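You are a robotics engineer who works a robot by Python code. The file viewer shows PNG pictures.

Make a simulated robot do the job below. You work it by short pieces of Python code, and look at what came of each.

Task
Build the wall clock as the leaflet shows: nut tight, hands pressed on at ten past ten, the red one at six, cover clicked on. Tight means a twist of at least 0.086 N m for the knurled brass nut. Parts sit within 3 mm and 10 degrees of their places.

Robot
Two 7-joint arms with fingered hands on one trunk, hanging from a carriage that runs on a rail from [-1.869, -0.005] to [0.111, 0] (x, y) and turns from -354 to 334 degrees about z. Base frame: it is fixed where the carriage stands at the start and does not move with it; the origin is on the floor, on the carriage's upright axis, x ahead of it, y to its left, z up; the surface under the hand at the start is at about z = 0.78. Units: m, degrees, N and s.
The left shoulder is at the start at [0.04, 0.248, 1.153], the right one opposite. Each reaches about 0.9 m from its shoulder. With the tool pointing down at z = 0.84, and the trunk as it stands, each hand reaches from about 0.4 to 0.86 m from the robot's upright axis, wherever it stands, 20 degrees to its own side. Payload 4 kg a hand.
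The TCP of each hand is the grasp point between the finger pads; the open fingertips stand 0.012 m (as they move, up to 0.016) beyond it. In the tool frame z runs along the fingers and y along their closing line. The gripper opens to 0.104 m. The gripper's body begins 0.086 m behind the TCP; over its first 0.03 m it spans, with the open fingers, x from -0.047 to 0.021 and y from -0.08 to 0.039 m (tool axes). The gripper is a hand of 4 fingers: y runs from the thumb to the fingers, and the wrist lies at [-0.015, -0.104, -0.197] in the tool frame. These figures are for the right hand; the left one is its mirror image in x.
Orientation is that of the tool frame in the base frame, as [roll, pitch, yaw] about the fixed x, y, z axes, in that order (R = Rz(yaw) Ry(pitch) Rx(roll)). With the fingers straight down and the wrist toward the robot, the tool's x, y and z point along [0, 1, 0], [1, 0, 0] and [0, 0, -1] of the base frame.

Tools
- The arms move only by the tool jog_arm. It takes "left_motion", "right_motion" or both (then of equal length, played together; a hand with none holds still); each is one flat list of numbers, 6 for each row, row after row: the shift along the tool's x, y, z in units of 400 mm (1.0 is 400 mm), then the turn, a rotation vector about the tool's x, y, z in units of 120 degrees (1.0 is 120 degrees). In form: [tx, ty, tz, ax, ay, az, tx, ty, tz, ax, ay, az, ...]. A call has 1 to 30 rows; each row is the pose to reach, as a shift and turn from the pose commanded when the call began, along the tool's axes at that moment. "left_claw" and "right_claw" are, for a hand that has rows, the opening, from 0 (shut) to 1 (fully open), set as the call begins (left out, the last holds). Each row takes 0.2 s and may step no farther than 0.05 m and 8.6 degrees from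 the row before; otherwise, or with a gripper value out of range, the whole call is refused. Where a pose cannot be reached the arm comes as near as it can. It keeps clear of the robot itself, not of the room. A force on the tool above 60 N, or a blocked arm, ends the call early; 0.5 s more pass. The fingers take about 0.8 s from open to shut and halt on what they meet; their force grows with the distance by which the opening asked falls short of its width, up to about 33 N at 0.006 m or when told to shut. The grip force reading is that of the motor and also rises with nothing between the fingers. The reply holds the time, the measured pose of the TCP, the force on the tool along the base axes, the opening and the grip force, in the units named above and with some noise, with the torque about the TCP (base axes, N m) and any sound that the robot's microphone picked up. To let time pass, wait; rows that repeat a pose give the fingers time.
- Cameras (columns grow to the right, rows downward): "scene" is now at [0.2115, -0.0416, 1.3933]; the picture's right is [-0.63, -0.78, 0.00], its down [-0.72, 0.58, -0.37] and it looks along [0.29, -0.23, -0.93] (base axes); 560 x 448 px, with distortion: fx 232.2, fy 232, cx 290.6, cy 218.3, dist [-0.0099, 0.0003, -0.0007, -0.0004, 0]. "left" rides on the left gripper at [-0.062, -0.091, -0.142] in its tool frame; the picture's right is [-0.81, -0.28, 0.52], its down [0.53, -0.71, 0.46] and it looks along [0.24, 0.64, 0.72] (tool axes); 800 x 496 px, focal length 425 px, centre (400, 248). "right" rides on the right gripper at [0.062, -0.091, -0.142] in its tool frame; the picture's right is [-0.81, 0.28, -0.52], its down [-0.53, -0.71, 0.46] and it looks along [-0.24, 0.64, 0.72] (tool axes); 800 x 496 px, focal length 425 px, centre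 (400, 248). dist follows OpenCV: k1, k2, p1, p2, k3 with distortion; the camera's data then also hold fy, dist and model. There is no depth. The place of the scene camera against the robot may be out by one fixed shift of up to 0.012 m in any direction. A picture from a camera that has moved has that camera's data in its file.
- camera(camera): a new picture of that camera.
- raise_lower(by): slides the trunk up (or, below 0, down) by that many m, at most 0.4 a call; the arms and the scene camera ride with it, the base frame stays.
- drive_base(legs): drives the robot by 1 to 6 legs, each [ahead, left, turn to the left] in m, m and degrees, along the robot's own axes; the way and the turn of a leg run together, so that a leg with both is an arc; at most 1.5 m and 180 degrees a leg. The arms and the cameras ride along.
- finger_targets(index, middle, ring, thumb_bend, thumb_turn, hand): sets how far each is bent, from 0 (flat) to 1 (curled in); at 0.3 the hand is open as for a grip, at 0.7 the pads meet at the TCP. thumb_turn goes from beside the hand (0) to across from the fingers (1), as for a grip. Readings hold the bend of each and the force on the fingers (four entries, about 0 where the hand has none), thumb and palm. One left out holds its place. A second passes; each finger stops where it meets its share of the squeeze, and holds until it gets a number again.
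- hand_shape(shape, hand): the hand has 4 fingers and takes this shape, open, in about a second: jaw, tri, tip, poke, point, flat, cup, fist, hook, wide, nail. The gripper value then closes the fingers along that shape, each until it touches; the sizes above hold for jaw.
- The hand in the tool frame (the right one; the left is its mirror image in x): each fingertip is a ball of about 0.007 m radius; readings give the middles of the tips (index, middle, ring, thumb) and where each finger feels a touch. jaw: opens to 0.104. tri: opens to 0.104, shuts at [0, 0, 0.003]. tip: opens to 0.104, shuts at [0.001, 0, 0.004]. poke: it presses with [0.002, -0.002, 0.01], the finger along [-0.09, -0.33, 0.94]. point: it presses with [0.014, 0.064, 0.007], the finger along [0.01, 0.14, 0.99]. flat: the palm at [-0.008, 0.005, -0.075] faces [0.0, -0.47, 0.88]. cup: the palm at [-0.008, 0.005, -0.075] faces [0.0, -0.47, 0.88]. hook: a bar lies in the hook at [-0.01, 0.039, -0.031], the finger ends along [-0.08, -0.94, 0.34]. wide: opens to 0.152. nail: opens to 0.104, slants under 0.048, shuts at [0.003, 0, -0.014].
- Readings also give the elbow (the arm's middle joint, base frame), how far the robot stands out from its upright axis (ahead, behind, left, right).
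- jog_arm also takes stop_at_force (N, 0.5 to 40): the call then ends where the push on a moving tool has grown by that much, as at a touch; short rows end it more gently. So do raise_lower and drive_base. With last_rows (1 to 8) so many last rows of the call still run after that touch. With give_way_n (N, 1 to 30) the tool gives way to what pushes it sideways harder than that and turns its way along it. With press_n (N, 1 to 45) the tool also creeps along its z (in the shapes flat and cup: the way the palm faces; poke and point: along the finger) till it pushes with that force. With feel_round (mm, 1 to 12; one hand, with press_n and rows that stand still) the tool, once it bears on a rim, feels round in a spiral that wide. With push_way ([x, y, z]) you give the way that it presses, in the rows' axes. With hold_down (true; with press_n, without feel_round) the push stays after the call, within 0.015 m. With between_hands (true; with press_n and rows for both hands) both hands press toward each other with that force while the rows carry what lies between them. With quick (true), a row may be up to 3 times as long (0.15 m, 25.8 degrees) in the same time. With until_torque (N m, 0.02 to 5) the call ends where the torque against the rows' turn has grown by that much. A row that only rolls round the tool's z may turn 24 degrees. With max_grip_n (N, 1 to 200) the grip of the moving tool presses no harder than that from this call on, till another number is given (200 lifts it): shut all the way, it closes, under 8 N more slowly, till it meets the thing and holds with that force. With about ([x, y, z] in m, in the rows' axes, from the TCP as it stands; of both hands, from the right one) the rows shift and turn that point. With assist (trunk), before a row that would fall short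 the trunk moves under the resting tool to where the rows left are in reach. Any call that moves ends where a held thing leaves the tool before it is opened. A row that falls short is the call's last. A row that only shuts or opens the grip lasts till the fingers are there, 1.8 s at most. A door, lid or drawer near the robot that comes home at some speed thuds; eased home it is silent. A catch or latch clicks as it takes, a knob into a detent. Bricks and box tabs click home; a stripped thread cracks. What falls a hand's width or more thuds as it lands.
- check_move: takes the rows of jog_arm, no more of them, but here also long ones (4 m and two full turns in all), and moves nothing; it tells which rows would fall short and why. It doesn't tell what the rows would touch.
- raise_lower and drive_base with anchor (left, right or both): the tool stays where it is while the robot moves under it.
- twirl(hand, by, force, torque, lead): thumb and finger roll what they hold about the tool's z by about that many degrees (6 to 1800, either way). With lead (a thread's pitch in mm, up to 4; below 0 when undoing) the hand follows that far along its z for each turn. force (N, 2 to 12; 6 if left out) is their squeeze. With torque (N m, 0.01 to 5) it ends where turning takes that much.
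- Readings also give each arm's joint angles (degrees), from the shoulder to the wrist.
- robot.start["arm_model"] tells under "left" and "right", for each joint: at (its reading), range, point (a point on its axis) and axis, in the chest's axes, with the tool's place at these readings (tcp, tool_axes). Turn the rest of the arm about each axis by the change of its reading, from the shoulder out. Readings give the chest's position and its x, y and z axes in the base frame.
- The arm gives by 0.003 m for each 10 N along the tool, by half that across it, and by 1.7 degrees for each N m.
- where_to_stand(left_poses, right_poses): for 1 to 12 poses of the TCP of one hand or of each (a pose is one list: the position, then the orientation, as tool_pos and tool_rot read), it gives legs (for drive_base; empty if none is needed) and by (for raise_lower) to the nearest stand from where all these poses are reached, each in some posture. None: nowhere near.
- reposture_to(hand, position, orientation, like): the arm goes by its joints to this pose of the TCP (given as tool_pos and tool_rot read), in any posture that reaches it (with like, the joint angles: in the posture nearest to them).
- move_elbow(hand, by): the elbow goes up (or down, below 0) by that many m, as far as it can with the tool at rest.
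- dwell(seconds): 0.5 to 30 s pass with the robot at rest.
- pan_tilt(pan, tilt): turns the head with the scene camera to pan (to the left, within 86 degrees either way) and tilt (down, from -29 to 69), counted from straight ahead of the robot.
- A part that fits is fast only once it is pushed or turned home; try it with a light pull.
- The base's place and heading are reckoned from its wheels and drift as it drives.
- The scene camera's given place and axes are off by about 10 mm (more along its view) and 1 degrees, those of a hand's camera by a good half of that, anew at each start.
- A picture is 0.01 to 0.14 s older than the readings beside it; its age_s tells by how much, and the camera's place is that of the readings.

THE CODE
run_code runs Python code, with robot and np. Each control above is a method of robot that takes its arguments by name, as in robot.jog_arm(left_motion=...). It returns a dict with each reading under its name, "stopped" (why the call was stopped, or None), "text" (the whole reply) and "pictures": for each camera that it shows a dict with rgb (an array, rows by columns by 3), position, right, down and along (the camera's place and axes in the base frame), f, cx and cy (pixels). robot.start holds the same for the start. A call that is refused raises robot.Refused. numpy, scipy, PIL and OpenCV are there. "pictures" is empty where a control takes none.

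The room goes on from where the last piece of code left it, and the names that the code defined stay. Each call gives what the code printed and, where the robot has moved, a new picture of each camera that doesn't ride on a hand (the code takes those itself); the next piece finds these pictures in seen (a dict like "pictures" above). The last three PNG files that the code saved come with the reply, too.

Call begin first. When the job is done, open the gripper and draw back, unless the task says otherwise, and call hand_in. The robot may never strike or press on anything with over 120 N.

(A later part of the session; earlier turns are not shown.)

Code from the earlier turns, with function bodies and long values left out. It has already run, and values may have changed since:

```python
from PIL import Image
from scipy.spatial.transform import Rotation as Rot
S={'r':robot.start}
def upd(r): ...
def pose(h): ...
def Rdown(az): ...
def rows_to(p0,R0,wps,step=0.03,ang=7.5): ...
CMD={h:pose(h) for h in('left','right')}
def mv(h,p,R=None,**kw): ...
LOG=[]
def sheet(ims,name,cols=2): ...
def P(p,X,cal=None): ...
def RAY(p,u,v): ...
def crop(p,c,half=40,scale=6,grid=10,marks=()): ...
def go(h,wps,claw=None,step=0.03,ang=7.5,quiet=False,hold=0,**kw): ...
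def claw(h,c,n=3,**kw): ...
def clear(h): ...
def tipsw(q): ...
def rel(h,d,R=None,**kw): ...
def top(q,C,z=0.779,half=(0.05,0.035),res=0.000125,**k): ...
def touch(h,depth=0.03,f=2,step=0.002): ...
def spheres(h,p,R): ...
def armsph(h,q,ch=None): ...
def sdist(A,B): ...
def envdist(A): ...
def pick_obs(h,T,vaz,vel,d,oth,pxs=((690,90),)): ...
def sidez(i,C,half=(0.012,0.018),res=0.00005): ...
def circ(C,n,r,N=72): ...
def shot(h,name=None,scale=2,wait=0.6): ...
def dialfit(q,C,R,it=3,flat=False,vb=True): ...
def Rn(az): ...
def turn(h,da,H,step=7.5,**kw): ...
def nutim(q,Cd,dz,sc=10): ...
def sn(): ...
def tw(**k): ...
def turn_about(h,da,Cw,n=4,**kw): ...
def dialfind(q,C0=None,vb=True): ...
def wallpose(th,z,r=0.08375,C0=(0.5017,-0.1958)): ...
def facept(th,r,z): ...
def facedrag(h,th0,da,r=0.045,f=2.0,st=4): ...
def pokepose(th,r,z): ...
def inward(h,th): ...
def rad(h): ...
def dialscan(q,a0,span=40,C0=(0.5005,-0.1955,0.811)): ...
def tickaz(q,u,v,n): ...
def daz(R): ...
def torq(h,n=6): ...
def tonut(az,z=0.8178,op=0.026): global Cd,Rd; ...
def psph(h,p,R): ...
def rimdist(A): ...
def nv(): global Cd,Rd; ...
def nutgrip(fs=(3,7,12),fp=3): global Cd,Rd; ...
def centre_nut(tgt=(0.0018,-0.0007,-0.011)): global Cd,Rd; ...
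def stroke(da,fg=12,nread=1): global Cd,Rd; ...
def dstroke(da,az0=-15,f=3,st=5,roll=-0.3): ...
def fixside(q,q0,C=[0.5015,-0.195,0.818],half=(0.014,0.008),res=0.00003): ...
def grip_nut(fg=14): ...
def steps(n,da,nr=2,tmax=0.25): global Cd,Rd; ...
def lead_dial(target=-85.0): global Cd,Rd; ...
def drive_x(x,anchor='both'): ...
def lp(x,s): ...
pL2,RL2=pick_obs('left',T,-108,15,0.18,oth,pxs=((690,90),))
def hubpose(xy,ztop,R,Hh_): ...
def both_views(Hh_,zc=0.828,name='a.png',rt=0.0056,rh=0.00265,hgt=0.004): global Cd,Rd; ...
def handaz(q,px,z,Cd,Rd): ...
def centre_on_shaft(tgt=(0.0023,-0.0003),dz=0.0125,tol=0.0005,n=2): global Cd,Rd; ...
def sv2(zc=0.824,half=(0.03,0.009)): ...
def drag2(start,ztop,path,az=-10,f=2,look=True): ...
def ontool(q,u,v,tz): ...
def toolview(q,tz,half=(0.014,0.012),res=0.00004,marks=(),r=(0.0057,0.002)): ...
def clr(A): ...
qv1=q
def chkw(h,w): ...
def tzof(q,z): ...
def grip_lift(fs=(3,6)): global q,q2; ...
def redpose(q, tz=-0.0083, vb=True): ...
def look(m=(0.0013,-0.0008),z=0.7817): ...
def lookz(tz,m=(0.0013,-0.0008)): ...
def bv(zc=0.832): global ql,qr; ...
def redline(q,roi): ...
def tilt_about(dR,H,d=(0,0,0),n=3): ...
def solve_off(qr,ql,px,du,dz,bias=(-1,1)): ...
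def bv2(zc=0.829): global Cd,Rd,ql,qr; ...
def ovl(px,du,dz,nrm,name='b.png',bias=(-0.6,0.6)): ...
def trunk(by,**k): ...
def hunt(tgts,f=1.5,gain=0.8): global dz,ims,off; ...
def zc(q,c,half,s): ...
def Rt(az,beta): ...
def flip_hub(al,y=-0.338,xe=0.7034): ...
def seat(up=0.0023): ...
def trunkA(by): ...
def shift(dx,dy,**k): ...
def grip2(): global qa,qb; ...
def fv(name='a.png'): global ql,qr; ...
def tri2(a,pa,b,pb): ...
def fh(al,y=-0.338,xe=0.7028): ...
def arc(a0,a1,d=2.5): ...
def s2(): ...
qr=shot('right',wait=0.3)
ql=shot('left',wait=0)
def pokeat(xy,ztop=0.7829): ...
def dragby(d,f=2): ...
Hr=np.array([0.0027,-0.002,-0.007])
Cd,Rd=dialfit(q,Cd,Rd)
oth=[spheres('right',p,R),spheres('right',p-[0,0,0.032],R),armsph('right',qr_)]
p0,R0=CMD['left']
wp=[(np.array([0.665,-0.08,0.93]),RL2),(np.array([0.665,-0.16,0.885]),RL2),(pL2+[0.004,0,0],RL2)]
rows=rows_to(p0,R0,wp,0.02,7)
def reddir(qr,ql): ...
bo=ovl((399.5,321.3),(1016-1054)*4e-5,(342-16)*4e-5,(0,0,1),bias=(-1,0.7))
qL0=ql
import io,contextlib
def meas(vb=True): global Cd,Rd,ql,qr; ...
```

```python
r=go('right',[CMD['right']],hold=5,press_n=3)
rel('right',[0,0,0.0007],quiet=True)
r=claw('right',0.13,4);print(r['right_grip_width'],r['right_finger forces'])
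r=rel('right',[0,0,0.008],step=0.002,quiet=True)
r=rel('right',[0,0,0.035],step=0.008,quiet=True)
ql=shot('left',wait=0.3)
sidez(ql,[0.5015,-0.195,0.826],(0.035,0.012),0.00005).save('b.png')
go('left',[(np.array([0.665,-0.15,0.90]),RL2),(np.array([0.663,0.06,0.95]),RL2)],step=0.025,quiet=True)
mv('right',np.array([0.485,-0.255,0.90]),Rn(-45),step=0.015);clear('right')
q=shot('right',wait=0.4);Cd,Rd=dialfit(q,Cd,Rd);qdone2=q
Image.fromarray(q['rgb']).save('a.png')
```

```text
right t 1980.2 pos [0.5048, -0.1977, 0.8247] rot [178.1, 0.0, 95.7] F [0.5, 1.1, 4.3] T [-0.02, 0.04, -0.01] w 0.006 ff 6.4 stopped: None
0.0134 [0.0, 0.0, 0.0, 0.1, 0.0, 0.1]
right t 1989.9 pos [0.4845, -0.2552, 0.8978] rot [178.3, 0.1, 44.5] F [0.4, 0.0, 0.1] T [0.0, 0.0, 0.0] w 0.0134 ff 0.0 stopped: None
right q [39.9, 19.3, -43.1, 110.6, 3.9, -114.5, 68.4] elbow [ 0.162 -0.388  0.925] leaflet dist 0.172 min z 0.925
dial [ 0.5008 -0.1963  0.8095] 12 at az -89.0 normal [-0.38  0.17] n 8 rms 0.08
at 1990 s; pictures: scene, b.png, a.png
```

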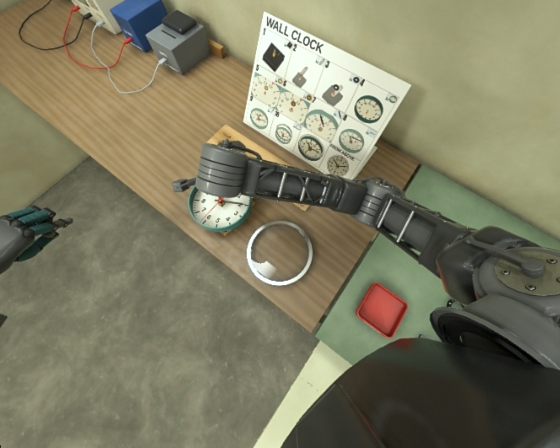

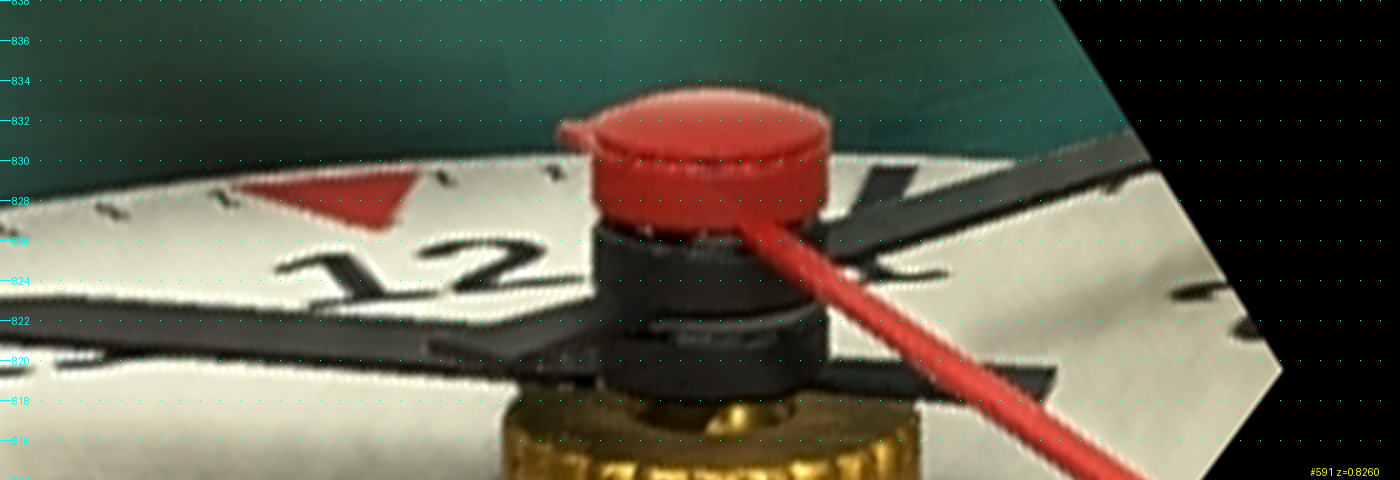

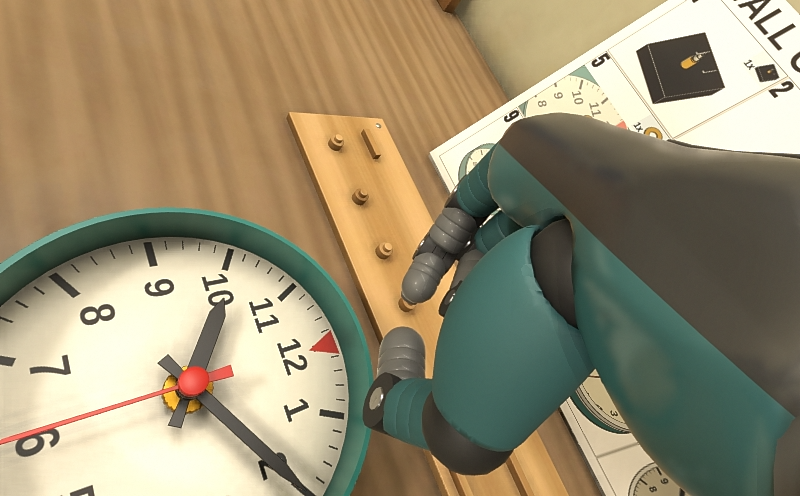

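```python
print('red',handaz(q,(1,442),0.0178,Cd,Rd),'minute',handaz(q,(310,493),0.0135,Cd,Rd),'hour',handaz(q,(225,301),0.0092,Cd,Rd))
r=upd(robot.move_elbow(hand='right',by=0.12));CMD['right']=pose('right');clear('right')
drive_x(-0.20,anchor=None)
mv('right',np.array([0.235,-0.265,0.91]),Rn(-45),step=0.02);clear('right')
qc1=shot('right',wait=0.4)
p,R=CMD['right'];oth=[spheres('right',p,R),armsph('right',np.array(S['r']['right_joint angles']))]
pC,RC=pick_obs('left',[0.285,-0.11,0.785],-90,6,0.13,oth,pxs=((600,130),(690,120),(400,150),(250,250)))
Image.fromarray(qc1['rgb']).save('a.png')
print(pose('left'))
```

```text
red (np.float64(90.5), np.float64(180.5), np.float64(0.0624)) minute (np.float64(-151.1), np.float64(62.1), np.float64(0.0725)) hour (np.float64(-34.1), np.float64(305.1), np.float64(0.0444))
right q [65.0, 33.9, -71.4, 110.6, 32.4, -106.8, 93.4] elbow [ 0.187 -0.466  1.038] leaflet dist 0.166 min z 1.038
[-0.2041, -0.0003, -13.6] None
left t 1993.8 pos [0.471, 0.0593, 0.9517] rot [136.8, -18.6, 2.4] F [0.9, 0.0, -0.2] T [0.0, 0.0, -0.01] w 0.0003 ff 0.0 stopped: None
right t 1993.8 pos [0.2931, -0.2559, 0.899] rot [178.3, 0.4, 44.7] F [-0.2, 0.3, 0.3] T [0.01, -0.03, -0.02] w 0.0134 ff 0.1 stopped: None
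right t 1994.9 pos [0.2345, -0.2648, 0.9093] rot [178.1, 0.0, 44.7] F [0.0, 0.4, 0.1] T [-0.02, 0.01, 0.01] w 0.0134 ff 0.1 stopped: None
right q [62.0, 40.6, -69.1, 123.6, 33.5, -111.7, 96.4] elbow [-0.035 -0.492  1.033] leaflet dist 0.304 min z 1.033
env 0.081 oth 0.095 [ 0.316 -0.124  0.903] [ 76. -69.  53.] cam [0.285 0.019 0.799] [ 23.  36. -48.  97. -17.  36. -15.] 0.0
(array([0.4716, 0.0589, 0.9513]), array([[ 0.9464, -0.1888,  0.2622],
       [ 0.0397, -0.7375, -0.6742],
       [ 0.3206,  0.6484, -0.6905]]))
at 1995 s; pictures: scene, a.png
```

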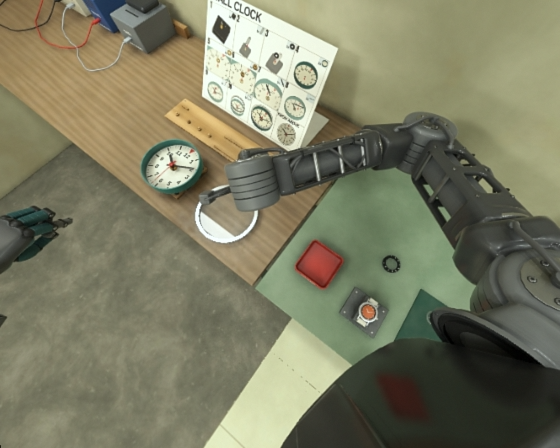

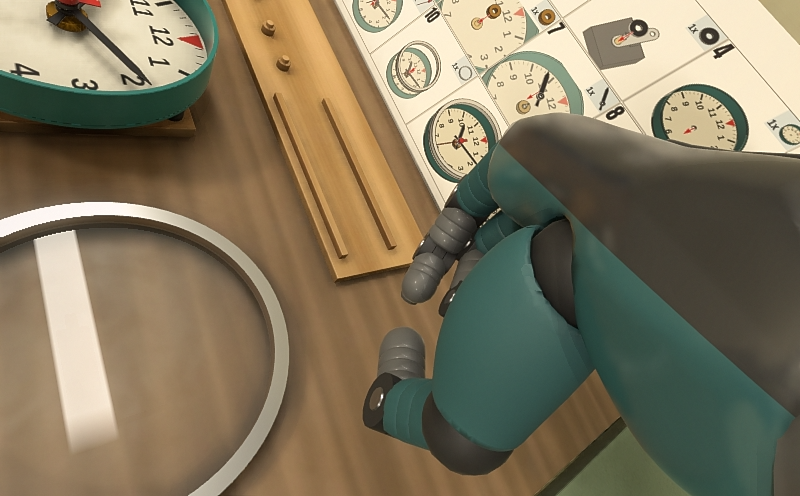

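```python
pC,RC=pick_obs('left',[0.285,-0.11,0.785],-90,10,0.14,oth,pxs=((690,120),))
p0,R0=CMD['left'];wp=[(pC+[0,0.06,0.05],RC),(pC,RC)]
rows=rows_to(p0,R0,wp,0.02,7);cl=min(min(sdist(spheres('left',a,b),o) for o in oth) for a,b in rows);ce=min(envdist(spheres('left',a,b)) for a,b in rows);print(cl,ce)
chkw('left',wp)
if cl>0.03 and ce>0.02:
    go('left',wp,step=0.025)
    qc2=shot('left',wait=0.4)
    Image.fromarray(qc2['rgb']).save('a.png')
    sidez(qc2,[0.285,-0.185,0.79],(0.10,0.03),0.000125).save('b.png')
sheet([zc(qv1,(380,35),(40,34),10),zc(qv1,(433,115),(55,55),7)],'c.png',2)
```

```text
env 0.089 oth 0.094 [ 0.308 -0.123  0.905] [ 73. -75.  55.] cam [0.285 0.028 0.809] [ 23.  38. -47. 101. -24.  34. -11.] 0.0
0.09187457582867961 0.08865323916598133
every row is in reach
left fingertips at the last pose, as now bent (base frame): [[0.31, -0.126, 0.903], [0.284, -0.082, 0.908], [0.283, -0.071, 0.923], [0.284, -0.091, 0.895]]
left t 1998.4 pos [0.3101, -0.1222, 0.9056] rot [73.1, -74.9, 55.0] F [0.2, -0.1, -0.4] T [-0.01, 0.0, 0.0] w 0.0003 ff 0.1 stopped: None
at 1999 s; pictures: scene, a.png, b.png, c.png
```

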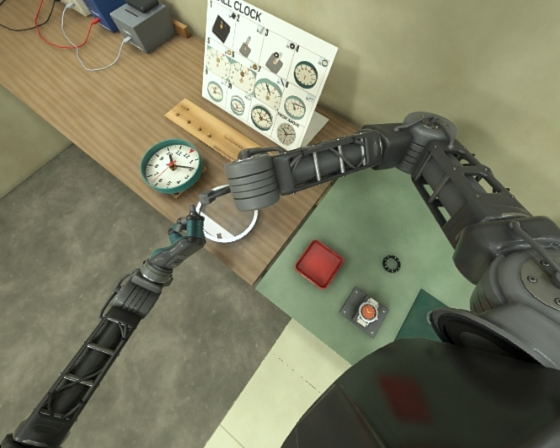

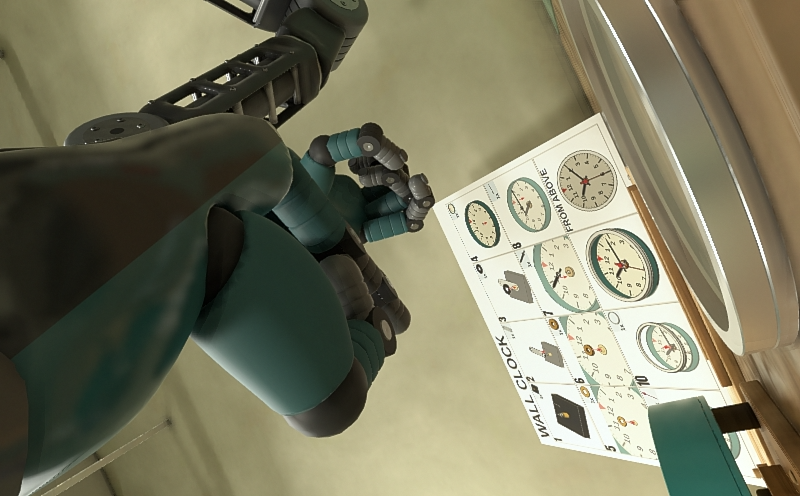

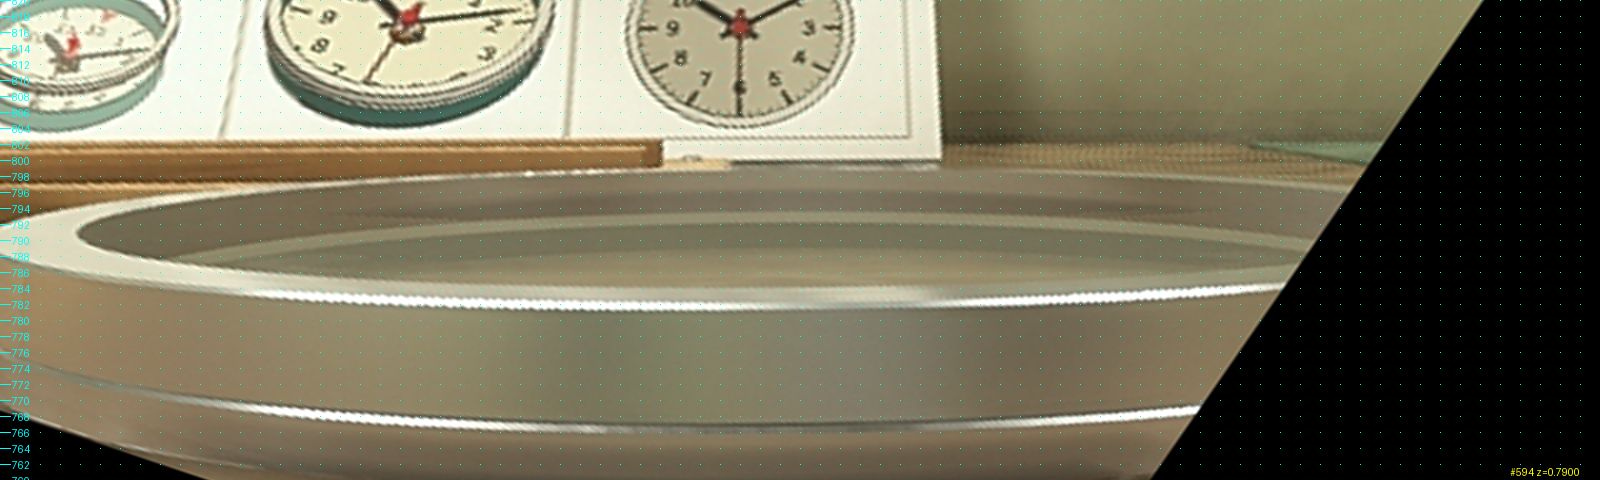

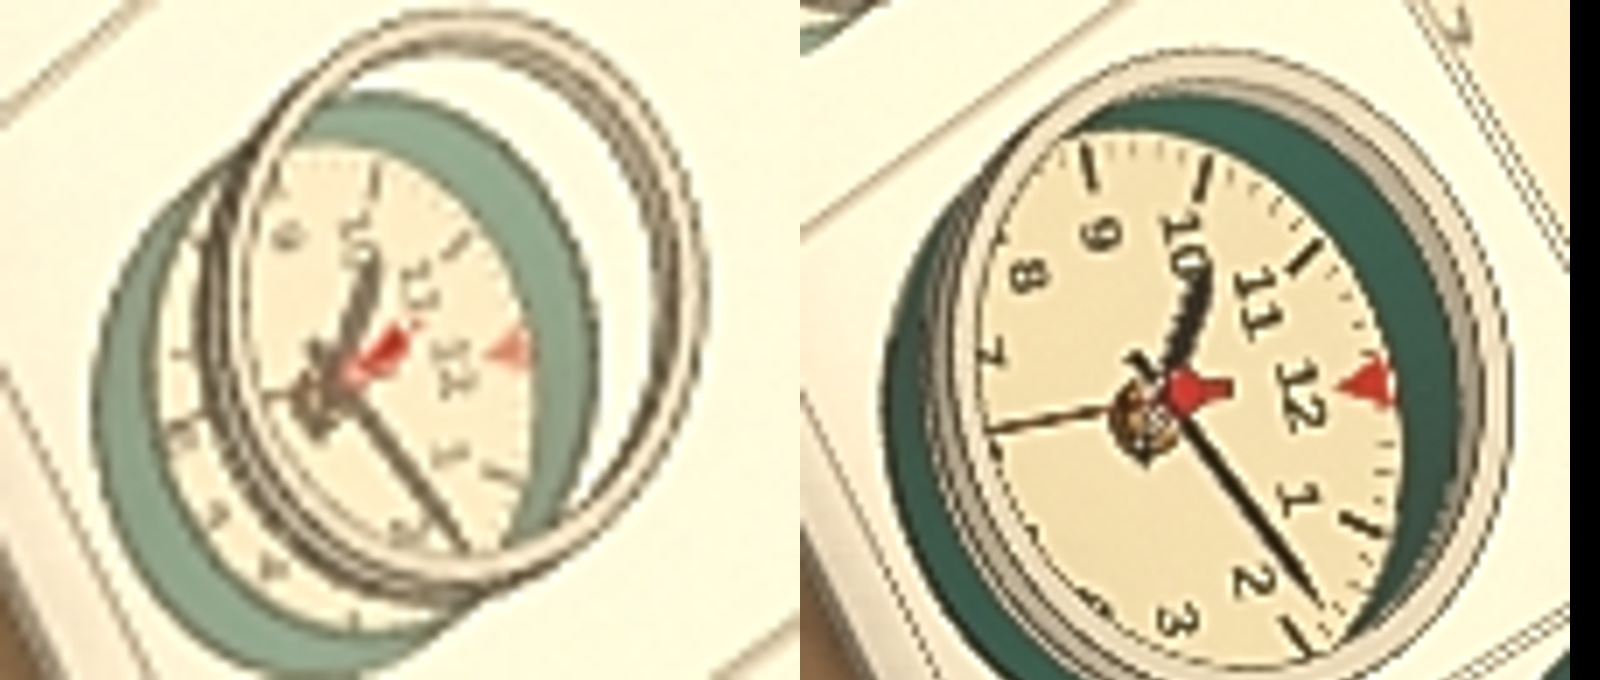

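```python
sidez(qc2,[0.285,-0.097,0.786],(0.03,0.016),0.00005).save('a.png')
top(qc1,[0.30,-0.21],0.7925,(0.09,0.085),0.00016).save('b.png')
```

```text
at 1999 s; pictures: a.png, b.png
```

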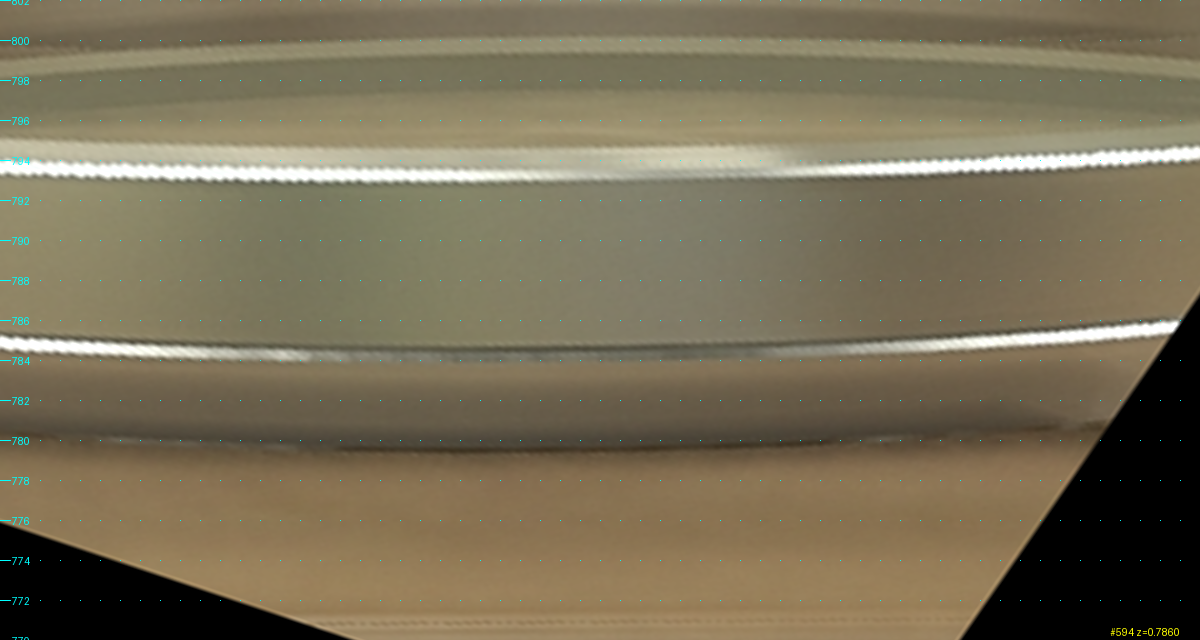

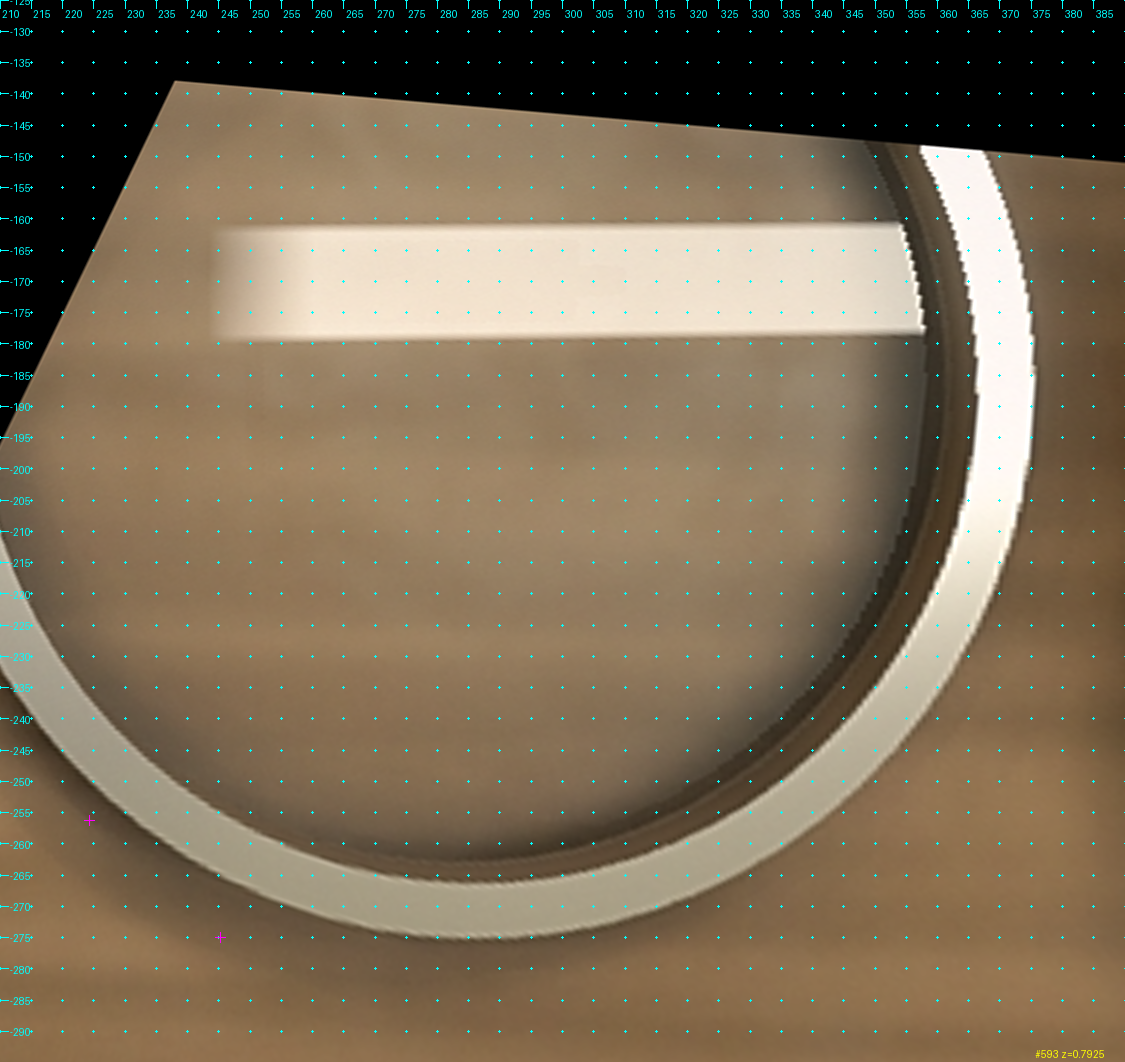

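```python
a=sidez(qc2,[0.37,-0.15,0.786],(0.025,0.016),0.00005)
a=a.point(lambda v:int(255*(v/255)**0.8))
b=zc(qc2,(755,335),(45,32),10)
sheet([a,b],'a.png',2)
q=LOG[432];print(q['tp'])
zc(q,(440,140),(60,80),6).save('b.png')
```

```text
[ 0.2432 -0.3281  0.7842]
at 1999 s; pictures: a.png, b.png
```

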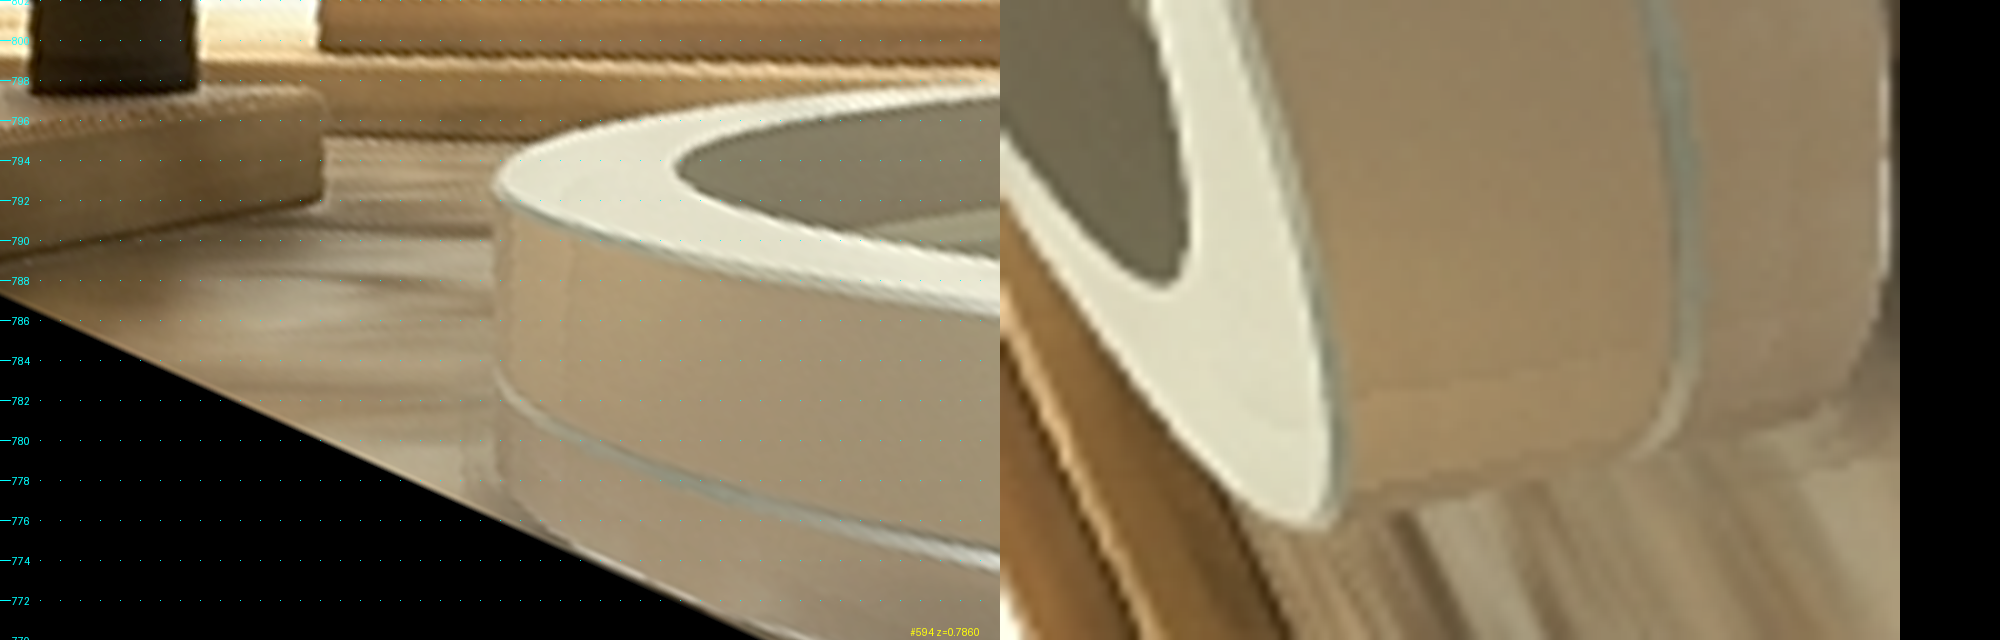

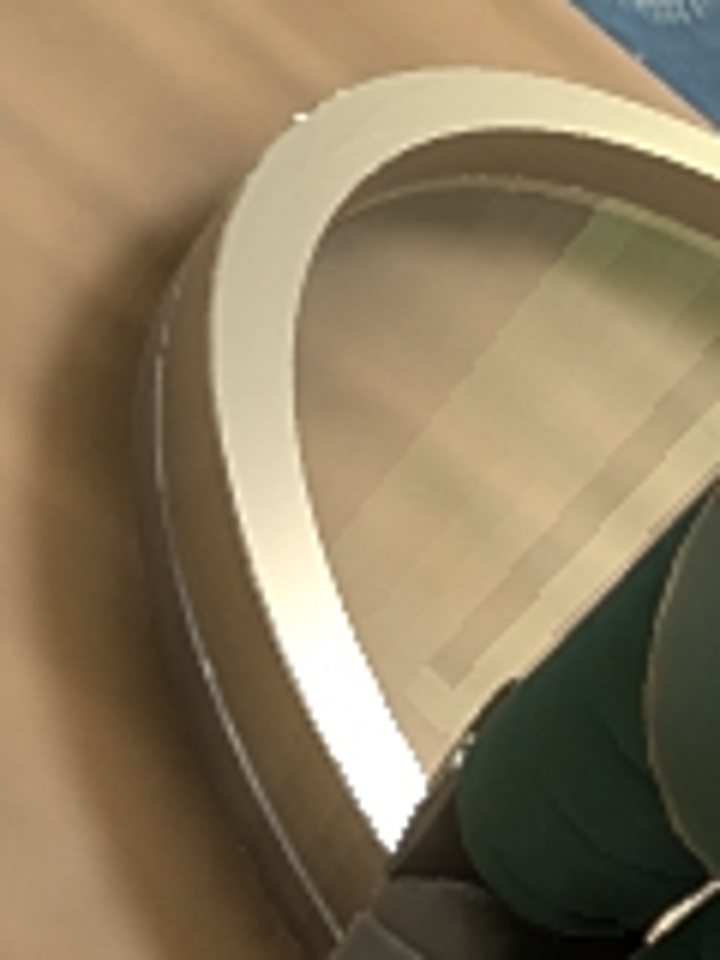

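```python
CC=np.array([0.286,-0.186]);RM=0.0849
RR,RLf=Rdown(90),Rdown(-90)
pr=np.array([CC[0],CC[1]-RM,0.85]);pl=np.array([CC[0],CC[1]+RM,0.85])
wl=[(pC+[0,0.10,0.06],RC),(np.array([0.30,0.0,0.93]),Rdown(-70))]
chkw('left',wl+[(pl,RLf),(pl-[0,0,0.06],RLf)])
r=go('left',wl,step=0.025);print(r['left_joint angles'])
wr=[(np.array([0.28,-0.29,0.90]),Rdown(a)) for a in (-10,30,60)]+[(pr+[0,0,0.02],RR)]
chkw('right',wr+[(pr-[0,0,0.06],RR)])
r=go('right',wr,step=0.02);clear('right')
for h in('left','right'):
    r=upd(robot.hand_shape(shape='tip',hand=h));CMD[h]=pose(h)
    r=claw(h,0.28,4,max_grip_n=6);print(h,r[h+'_grip_width'],r[h+'_fingertips'])
mv('right',pr,RR,step=0.01,quiet=True)
mv('left',pl,RLf,step=0.015)
qr=shot('right',wait=0.3);ql=shot('left',wait=0)
sheet([Image.fromarray(ql['rgb']),Image.fromarray(qr['rgb'])],'a.png',2)
```

```text
every row is in reach
left fingertips at the last pose, as now bent (base frame): [[0.285, -0.102, 0.786], [0.296, -0.098, 0.836], [0.312, -0.095, 0.844], [0.281, -0.099, 0.83]]
left t 2003.4 pos [0.3016, -0.0005, 0.9293] rot [-179.8, 0.1, 20.2] F [0.2, -0.2, -0.4] T [0.0, -0.02, 0.0] w 0.0003 ff 0.0 stopped: None
[66.2, 54.6, -66.5, 117.1, 77.7, -62.5, 3.0]
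every row is in reach
right fingertips at the last pose, as now bent (base frame): [[0.283, -0.257, 0.802], [0.294, -0.275, 0.836], [0.311, -0.278, 0.845], [0.284, -0.286, 0.804]]
right t 2007.6 pos [0.2863, -0.2699, 0.8697] rot [179.5, 0.2, -179.7] F [0.1, -0.1, -0.1] T [0.0, -0.01, 0.01] w 0.0134 ff 0.1 stopped: None
right q [65.5, 41.1, -66.7, 83.9, 105.4, -79.0, -67.9] elbow [-0.03  -0.496  1.049] leaflet dist 0.216 min z 1.049
left 0.0296 [[0.0002, 0.0212, 0.0039], [0.0089, -0.0039, -0.0467], [0.0244, -0.0074, -0.0553], [0.0005, -0.0216, 0.0034]]
right 0.0305 [[-0.0004, 0.0208, 0.0046], [-0.0092, -0.0033, -0.0465], [-0.0251, -0.0075, -0.0546], [0.0, -0.0225, 0.003]]
left t 2017.3 pos [0.2862, -0.1023, 0.8509] rot [-179.9, 0.1, 0.0] F [0.3, 0.2, 0.4] T [0.02, 0.05, -0.02] w 0.0296 ff 0.2 stopped: None
at 2018 s; pictures: scene, a.png
```

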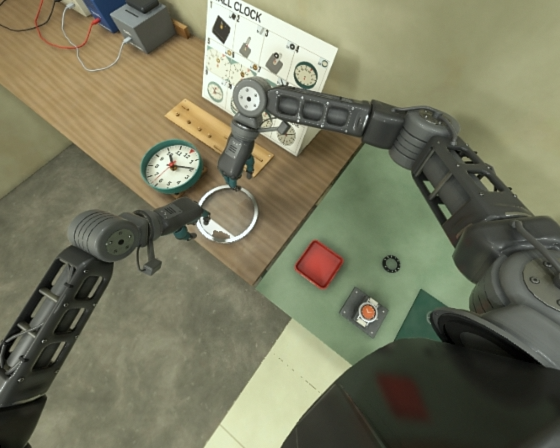

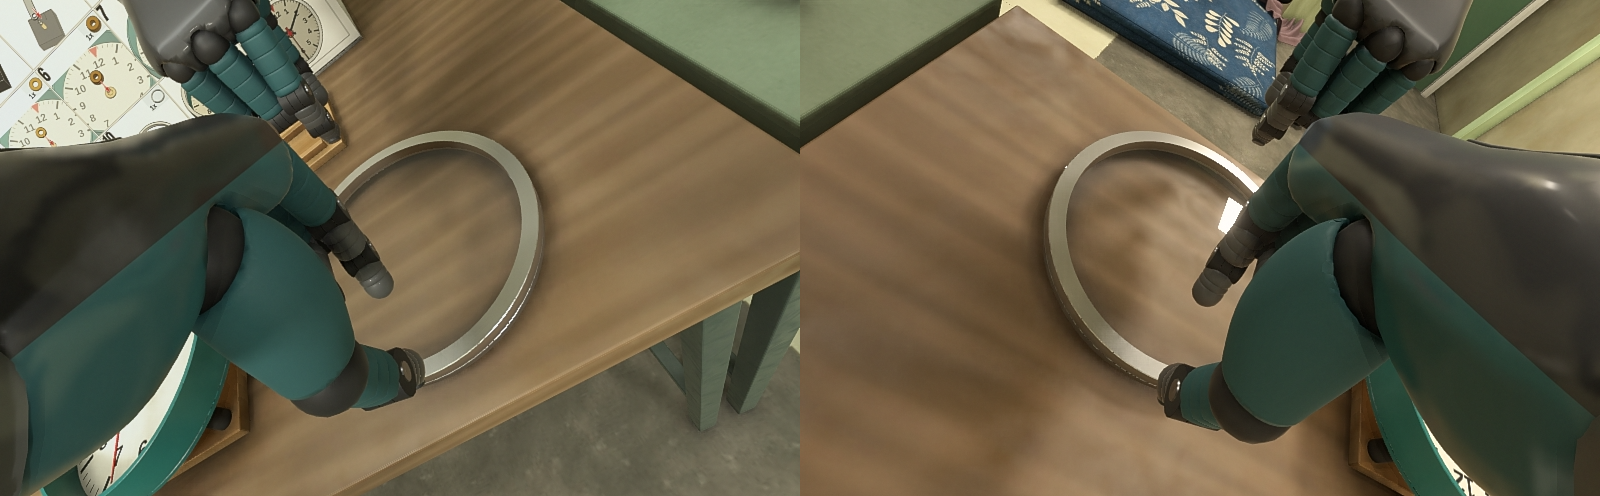

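```python
from scipy.ndimage import map_coordinates,gaussian_filter
from scipy.optimize import minimize
def ringscore(q,G,C,R,radii,phis):
    s=0
    U=np.c_[np.cos(phis),np.sin(phis),0*phis]@R.T
    for r_ in radii:
        a=P(q,C+U*(r_-0.0005));b=P(q,C+U*(r_+0.0005))
        ok=(a[:,0]>2)&(a[:,0]<797)&(a[:,1]>2)&(a[:,1]<493)
        d=np.array([map_coordinates(g,[a[:,1],a[:,0]],order=1)-map_coordinates(g,[b[:,1],b[:,0]],order=1) for g in G])
        s+=np.sum(np.minimum(np.linalg.norm(d,axis=0),45)*ok)
    return s/len(phis)
def ringfit(q,C,R=np.eye(3),free='xy',radii=(0.0805,0.089),rng=0.006,vb=True):
    G=[gaussian_filter(q['rgb'][...,k].astype(float),0.6) for k in range(3)];ph=np.linspace(0,2*np.pi,360,endpoint=False);C=np.array(C,float)
    best=max(((ringscore(q,G,C+[x,y,0],R,radii,ph),x,y) for x in np.arange(-rng,rng+1e-9,0.001) for y in np.arange(-rng,rng+1e-9,0.001)))
    def mk(x):
        x=np.r_[x,np.zeros(5-len(x))];return C+x[:3]*1e-3,Rot.from_rotvec([x[3]*0.01,x[4]*0.01,0]).as_matrix()@R
    n={'xy':2,'xyz':3,'all':5}[free];x0=np.r_[best[1]*1e3,best[2]*1e3,np.zeros(n-2)]
    s=minimize(lambda x:-ringscore(q,G,*mk(x),radii,ph),x0,method='Nelder-Mead',options=dict(initial_simplex=np.r_[[x0],x0+0.6*np.eye(n)],xatol=0.02,fatol=0.002,maxiter=800))
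    Cf,Rf=mk(s.x)
    if vb:print('ring',Cf,'normal',np.degrees(Rf[:2,2]).round(2),'score %.1f'%-s.fun)
    return Cf,Rf
for q in (qr,ql):
    ringfit(q,[0.286,-0.186,0.792]);Cf,Rf=ringfit(q,[0.286,-0.186,0.792],free='xyz')
mv('right',pr-[0,0,0.04],RR,step=0.01,quiet=True);mv('left',pl-[0,0,0.04],RLf,step=0.01,quiet=True)
qr=shot('right',wait=0.3);ql=shot('left',wait=0);ims=[]
for q in (ql,qr):
    Cf,Rf=ringfit(q,[0.286,-0.186,0.792]);t=tipsw(q);print('tips',t,'radii',[np.hypot(*(x-Cf)[:2]).round(4) for x in t])
    ims.append(crop(q,(400,250),(200,150),2,marks=[circ(Cf,[0,0,1],0.0805,200),circ(Cf,[0,0,1],0.089,200)]))
sheet(ims,'a.png',2)
```

```text
ring [ 0.2863 -0.185   0.792 ] normal [0. 0.] score 49.8
ring [ 0.2866 -0.1859  0.7934] normal [0. 0.] score 52.2
ring [ 0.2885 -0.1853  0.792 ] normal [0. 0.] score 49.1
ring [ 0.2887 -0.1839  0.7939] normal [0. 0.] score 53.1
ring [ 0.2881 -0.1851  0.792 ] normal [0. 0.] score 41.4
tips [array([ 0.285 , -0.1206,  0.8066]), array([ 0.2853, -0.0778,  0.8071])] radii [np.float64(0.0645), np.float64(0.1073)]
ring [ 0.2855 -0.1839  0.792 ] normal [0. 0.] score 47.9
tips [array([ 0.2832, -0.2504,  0.8071]), array([ 0.283 , -0.2937,  0.8089])] radii [np.float64(0.0665), np.float64(0.1098)]
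at 2021 s; pictures: scene, a.png
```

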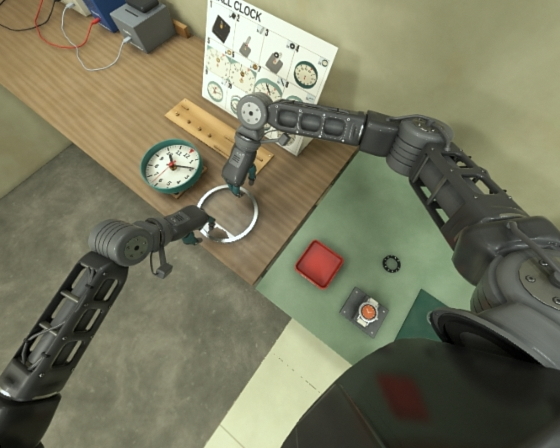

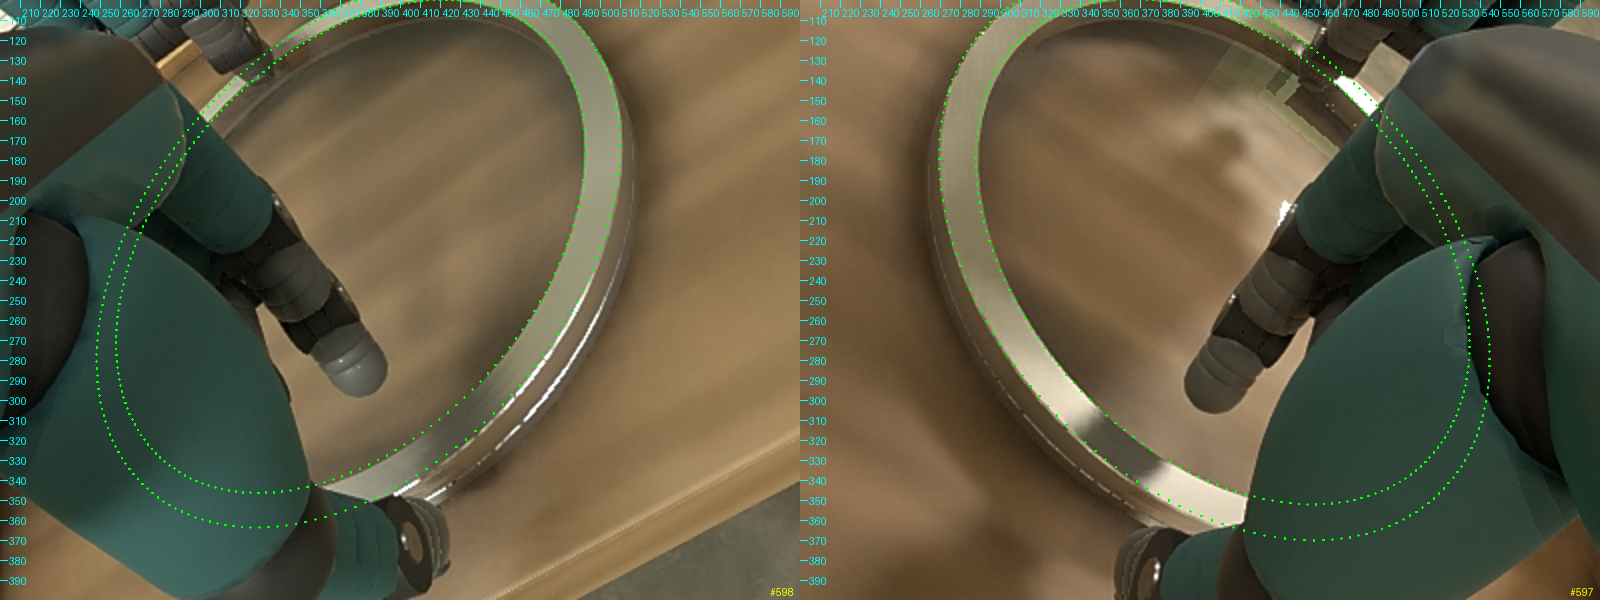

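```python
rel('right',[0.004,0.0026,-0.008],step=0.004,quiet=True);rel('left',[0.0045,-0.001,-0.008],step=0.004,quiet=True)
for h in('right','left'):
    r=touch(h,0.014,1.5,0.002)
    r=go(h,[CMD[h]],hold=4,press_n=1.5)
for h in('right','left'):
    r=go(h,[CMD[h]],claw=0.0,hold=9,max_grip_n=6,press_n=1.2,quiet=True);print(h,r[h+'_grip_width'],r[h+'_finger forces'],r[h+'_mean force'],r.get(h+'_touch'),r[h+'_fingertips'])
qr=shot('right',wait=0.3);ql=shot('left',wait=0);ims=[]
for q in (ql,qr):
    Cf,Rf=ringfit(q,[0.286,-0.185,0.7928]);t=tipsw(q);print('tips',t,'radii',[np.hypot(*(x-Cf)[:2]).round(4) for x in t])
    ims.append(crop(q,(400,310),(100,75),4))
sheet(ims,'a.png',2)
```

```text
!! ["stopped in row 5 (right hand): the force on the tool changed by as much as was asked; the commanded pose now lies on the row's line, as far along as the tool got"]
right t 2024.2 pos [0.2889, -0.2688, 0.7995] rot [180.0, -0.2, -179.9] F [-0.3, -0.5, 1.7] T [0.04, -0.01, 0.04] w 0.0295 ff 0.0 stopped: True
right t 2025.4 pos [0.2886, -0.269, 0.7995] rot [180.0, -0.2, -179.9] F [0.0, -0.1, 1.0] T [0.02, 0.03, 0.02] w 0.0298 ff 0.1 stopped: None
  !! ["stopped in row 4 (left hand): the force on the tool changed by as much as was asked; the commanded pose now lies on the row's line, as far along as the tool got"]
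left t 2026.7 pos [0.2906, -0.1024, 0.7982] rot [-179.9, 0.0, 0.1] F [-0.9, 1.1, 1.0] T [-0.02, 0.0, -0.02] w 0.03 ff 0.0 stopped: True
left t 2027.9 pos [0.2909, -0.1025, 0.7985] rot [-180.0, 0.0, 0.1] F [0.4, 0.1, 2.6] T [-0.05, -0.01, -0.01] w 0.0279 ff 0.1 stopped: None
right 0.0008 [5.7, 0.1, 0.0, 0.0, 4.6, 0.0] [-0.17, 1.13, 1.67] [[0.0007, 0.0024, 0.0061], None, None, [0.0005, -0.0055, 0.0056]] [[0.0013, 0.0061, 0.005], [-0.0072, -0.0035, -0.0556], [-0.0252, -0.0044, -0.0644], [0.0002, -0.0104, 0.0027]]
left 0.0022 [3.7, 0.0, 0.0, 0.0, 3.5, 0.1] [-0.73, -0.61, 1.99] [[-0.0019, 0.0032, 0.0078], None, None, [-0.0005, -0.0056, 0.0075]] [[-0.001, 0.0069, 0.0039], [0.0091, -0.003, -0.0548], [0.0252, -0.0056, -0.0636], [0.0012, -0.0102, 0.0024]]
ring [ 0.2888 -0.1873  0.7928] normal [0. 0.] score 43.5
tips [array([ 0.2897, -0.1089,  0.7978]), array([ 0.2919, -0.0918,  0.7993])] radii [np.float64(0.0784), np.float64(0.0955)]
ring [ 0.2861 -0.1852  0.7928] normal [0. 0.] score 44.3
tips [array([ 0.2859, -0.2613,  0.7969]), array([ 0.2866, -0.2782,  0.7979])] radii [np.float64(0.0761), np.float64(0.093)]
at 2035 s; pictures: scene, a.png
```

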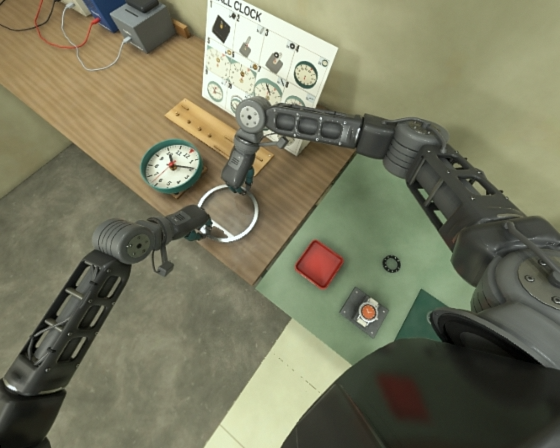

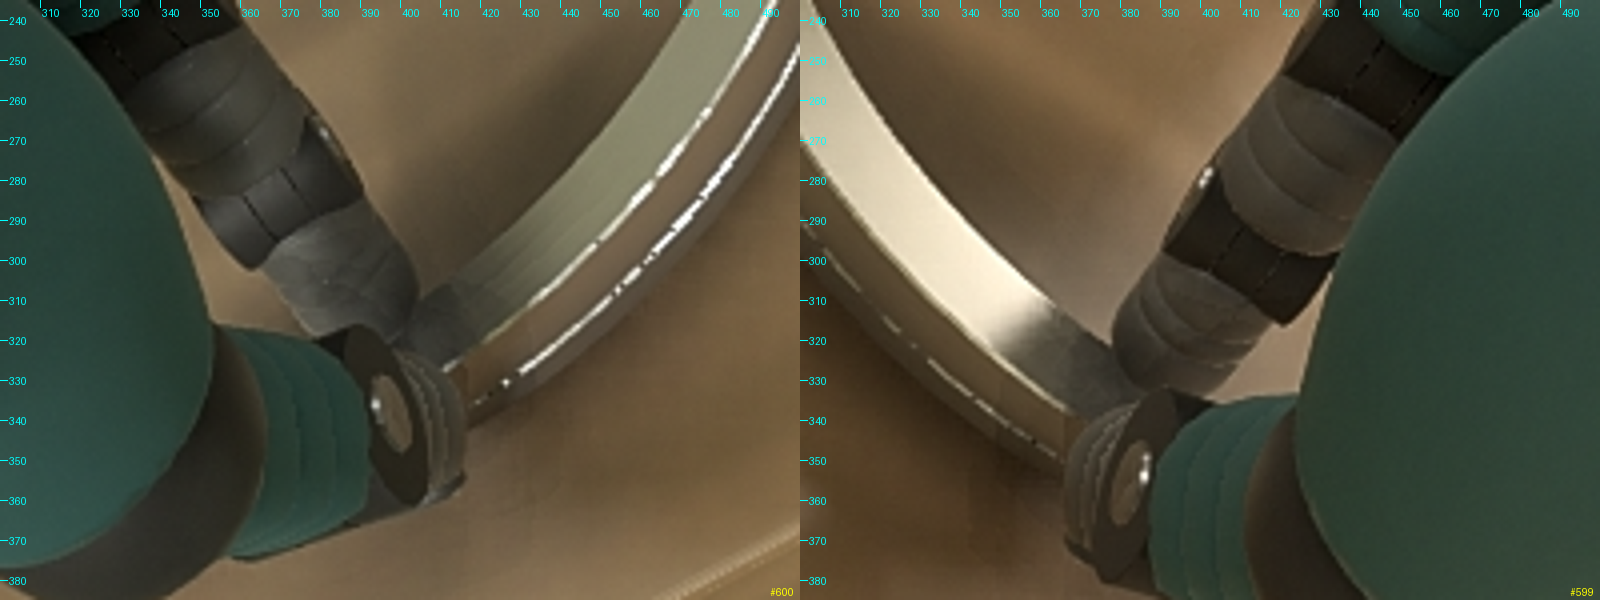

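```python
for h in('right','left'):
    r=claw(h,0.25,4);rel(h,[0,0,0.025],step=0.008,quiet=True)
for h in('left','right'):
    r=upd(robot.hand_shape(shape='nail',hand=h));CMD[h]=pose(h)
    r=claw(h,0.16,4);print(h,r[h+'_grip_width'],r[h+'_fingertips'])
RR,RLf=Rn(90),Rn(-90)
NC={'right':np.array([0.002,-0.001,-0.005]),'left':np.array([-0.002,-0.001,-0.005])}
RH={'right':RR,'left':RLf};SG={'right':-1,'left':1}
def nailpose(h,C,z): return np.array([C[0],C[1]+SG[h]*RM,z])-RH[h]@NC[h]
for h in('right','left'): mv(h,nailpose(h,(0.287,-0.1855),0.80),RH[h],step=0.008,hold=1)
def ringlook(C0=(0.287,-0.1855,0.7928),tz=None):
    global qr,ql,RC_
    qr=shot('right',wait=0.3);ql=shot('left',wait=0);ims=[];RC_={}
    for h,q in (('left',ql),('right',qr)):
        Cf,Rf=ringfit(q,C0);n=q['tp']+q['tR']@NC[h];RC_[h]=(Cf,n)
        print(h,'nail centre',n,'dx %.1f dr %.1f'%((n[0]-Cf[0])*1e3,(np.hypot(*(n-Cf)[:2])-RM)*1e3))
        ims.append(crop(q,(400,310),(100,75),4))
    sheet(ims,'a.png',2)
ringlook()
```

```text
left 0.0168 [[-0.0021, 0.0158, -0.0134], [0.0086, -0.0041, -0.0474], [0.0254, -0.0068, -0.0547], [-0.0023, -0.0157, -0.0146]]
right 0.0169 [[0.003, 0.0159, -0.0141], [-0.0093, -0.0045, -0.0462], [-0.0249, -0.0069, -0.0554], [0.0021, -0.0161, -0.0154]]
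right t 2050.4 pos [0.2888, -0.2702, 0.7958] rot [178.4, 0.3, -179.9] F [-0.2, -0.1, 0.4] T [-0.02, 0.0, -0.01] w 0.0169 ff 0.0 stopped: None
left t 2051.9 pos [0.2888, -0.1017, 0.7972] rot [178.2, 0.1, 0.2] F [0.4, 1.7, -0.6] T [0.01, -0.01, -0.02] w 0.0168 ff 0.1 stopped: None
ring [ 0.2882 -0.1863  0.7928] normal [0. 0.] score 45.5
left nail centre [ 0.2868 -0.0991  0.8021] dx -1.4 dr 2.3
ring [ 0.2865 -0.1858  0.7928] normal [0. 0.] score 44.2
right nail centre [ 0.2846 -0.2711  0.8004] dx -1.8 dr 0.4
at 2052 s; pictures: scene, a.png
```

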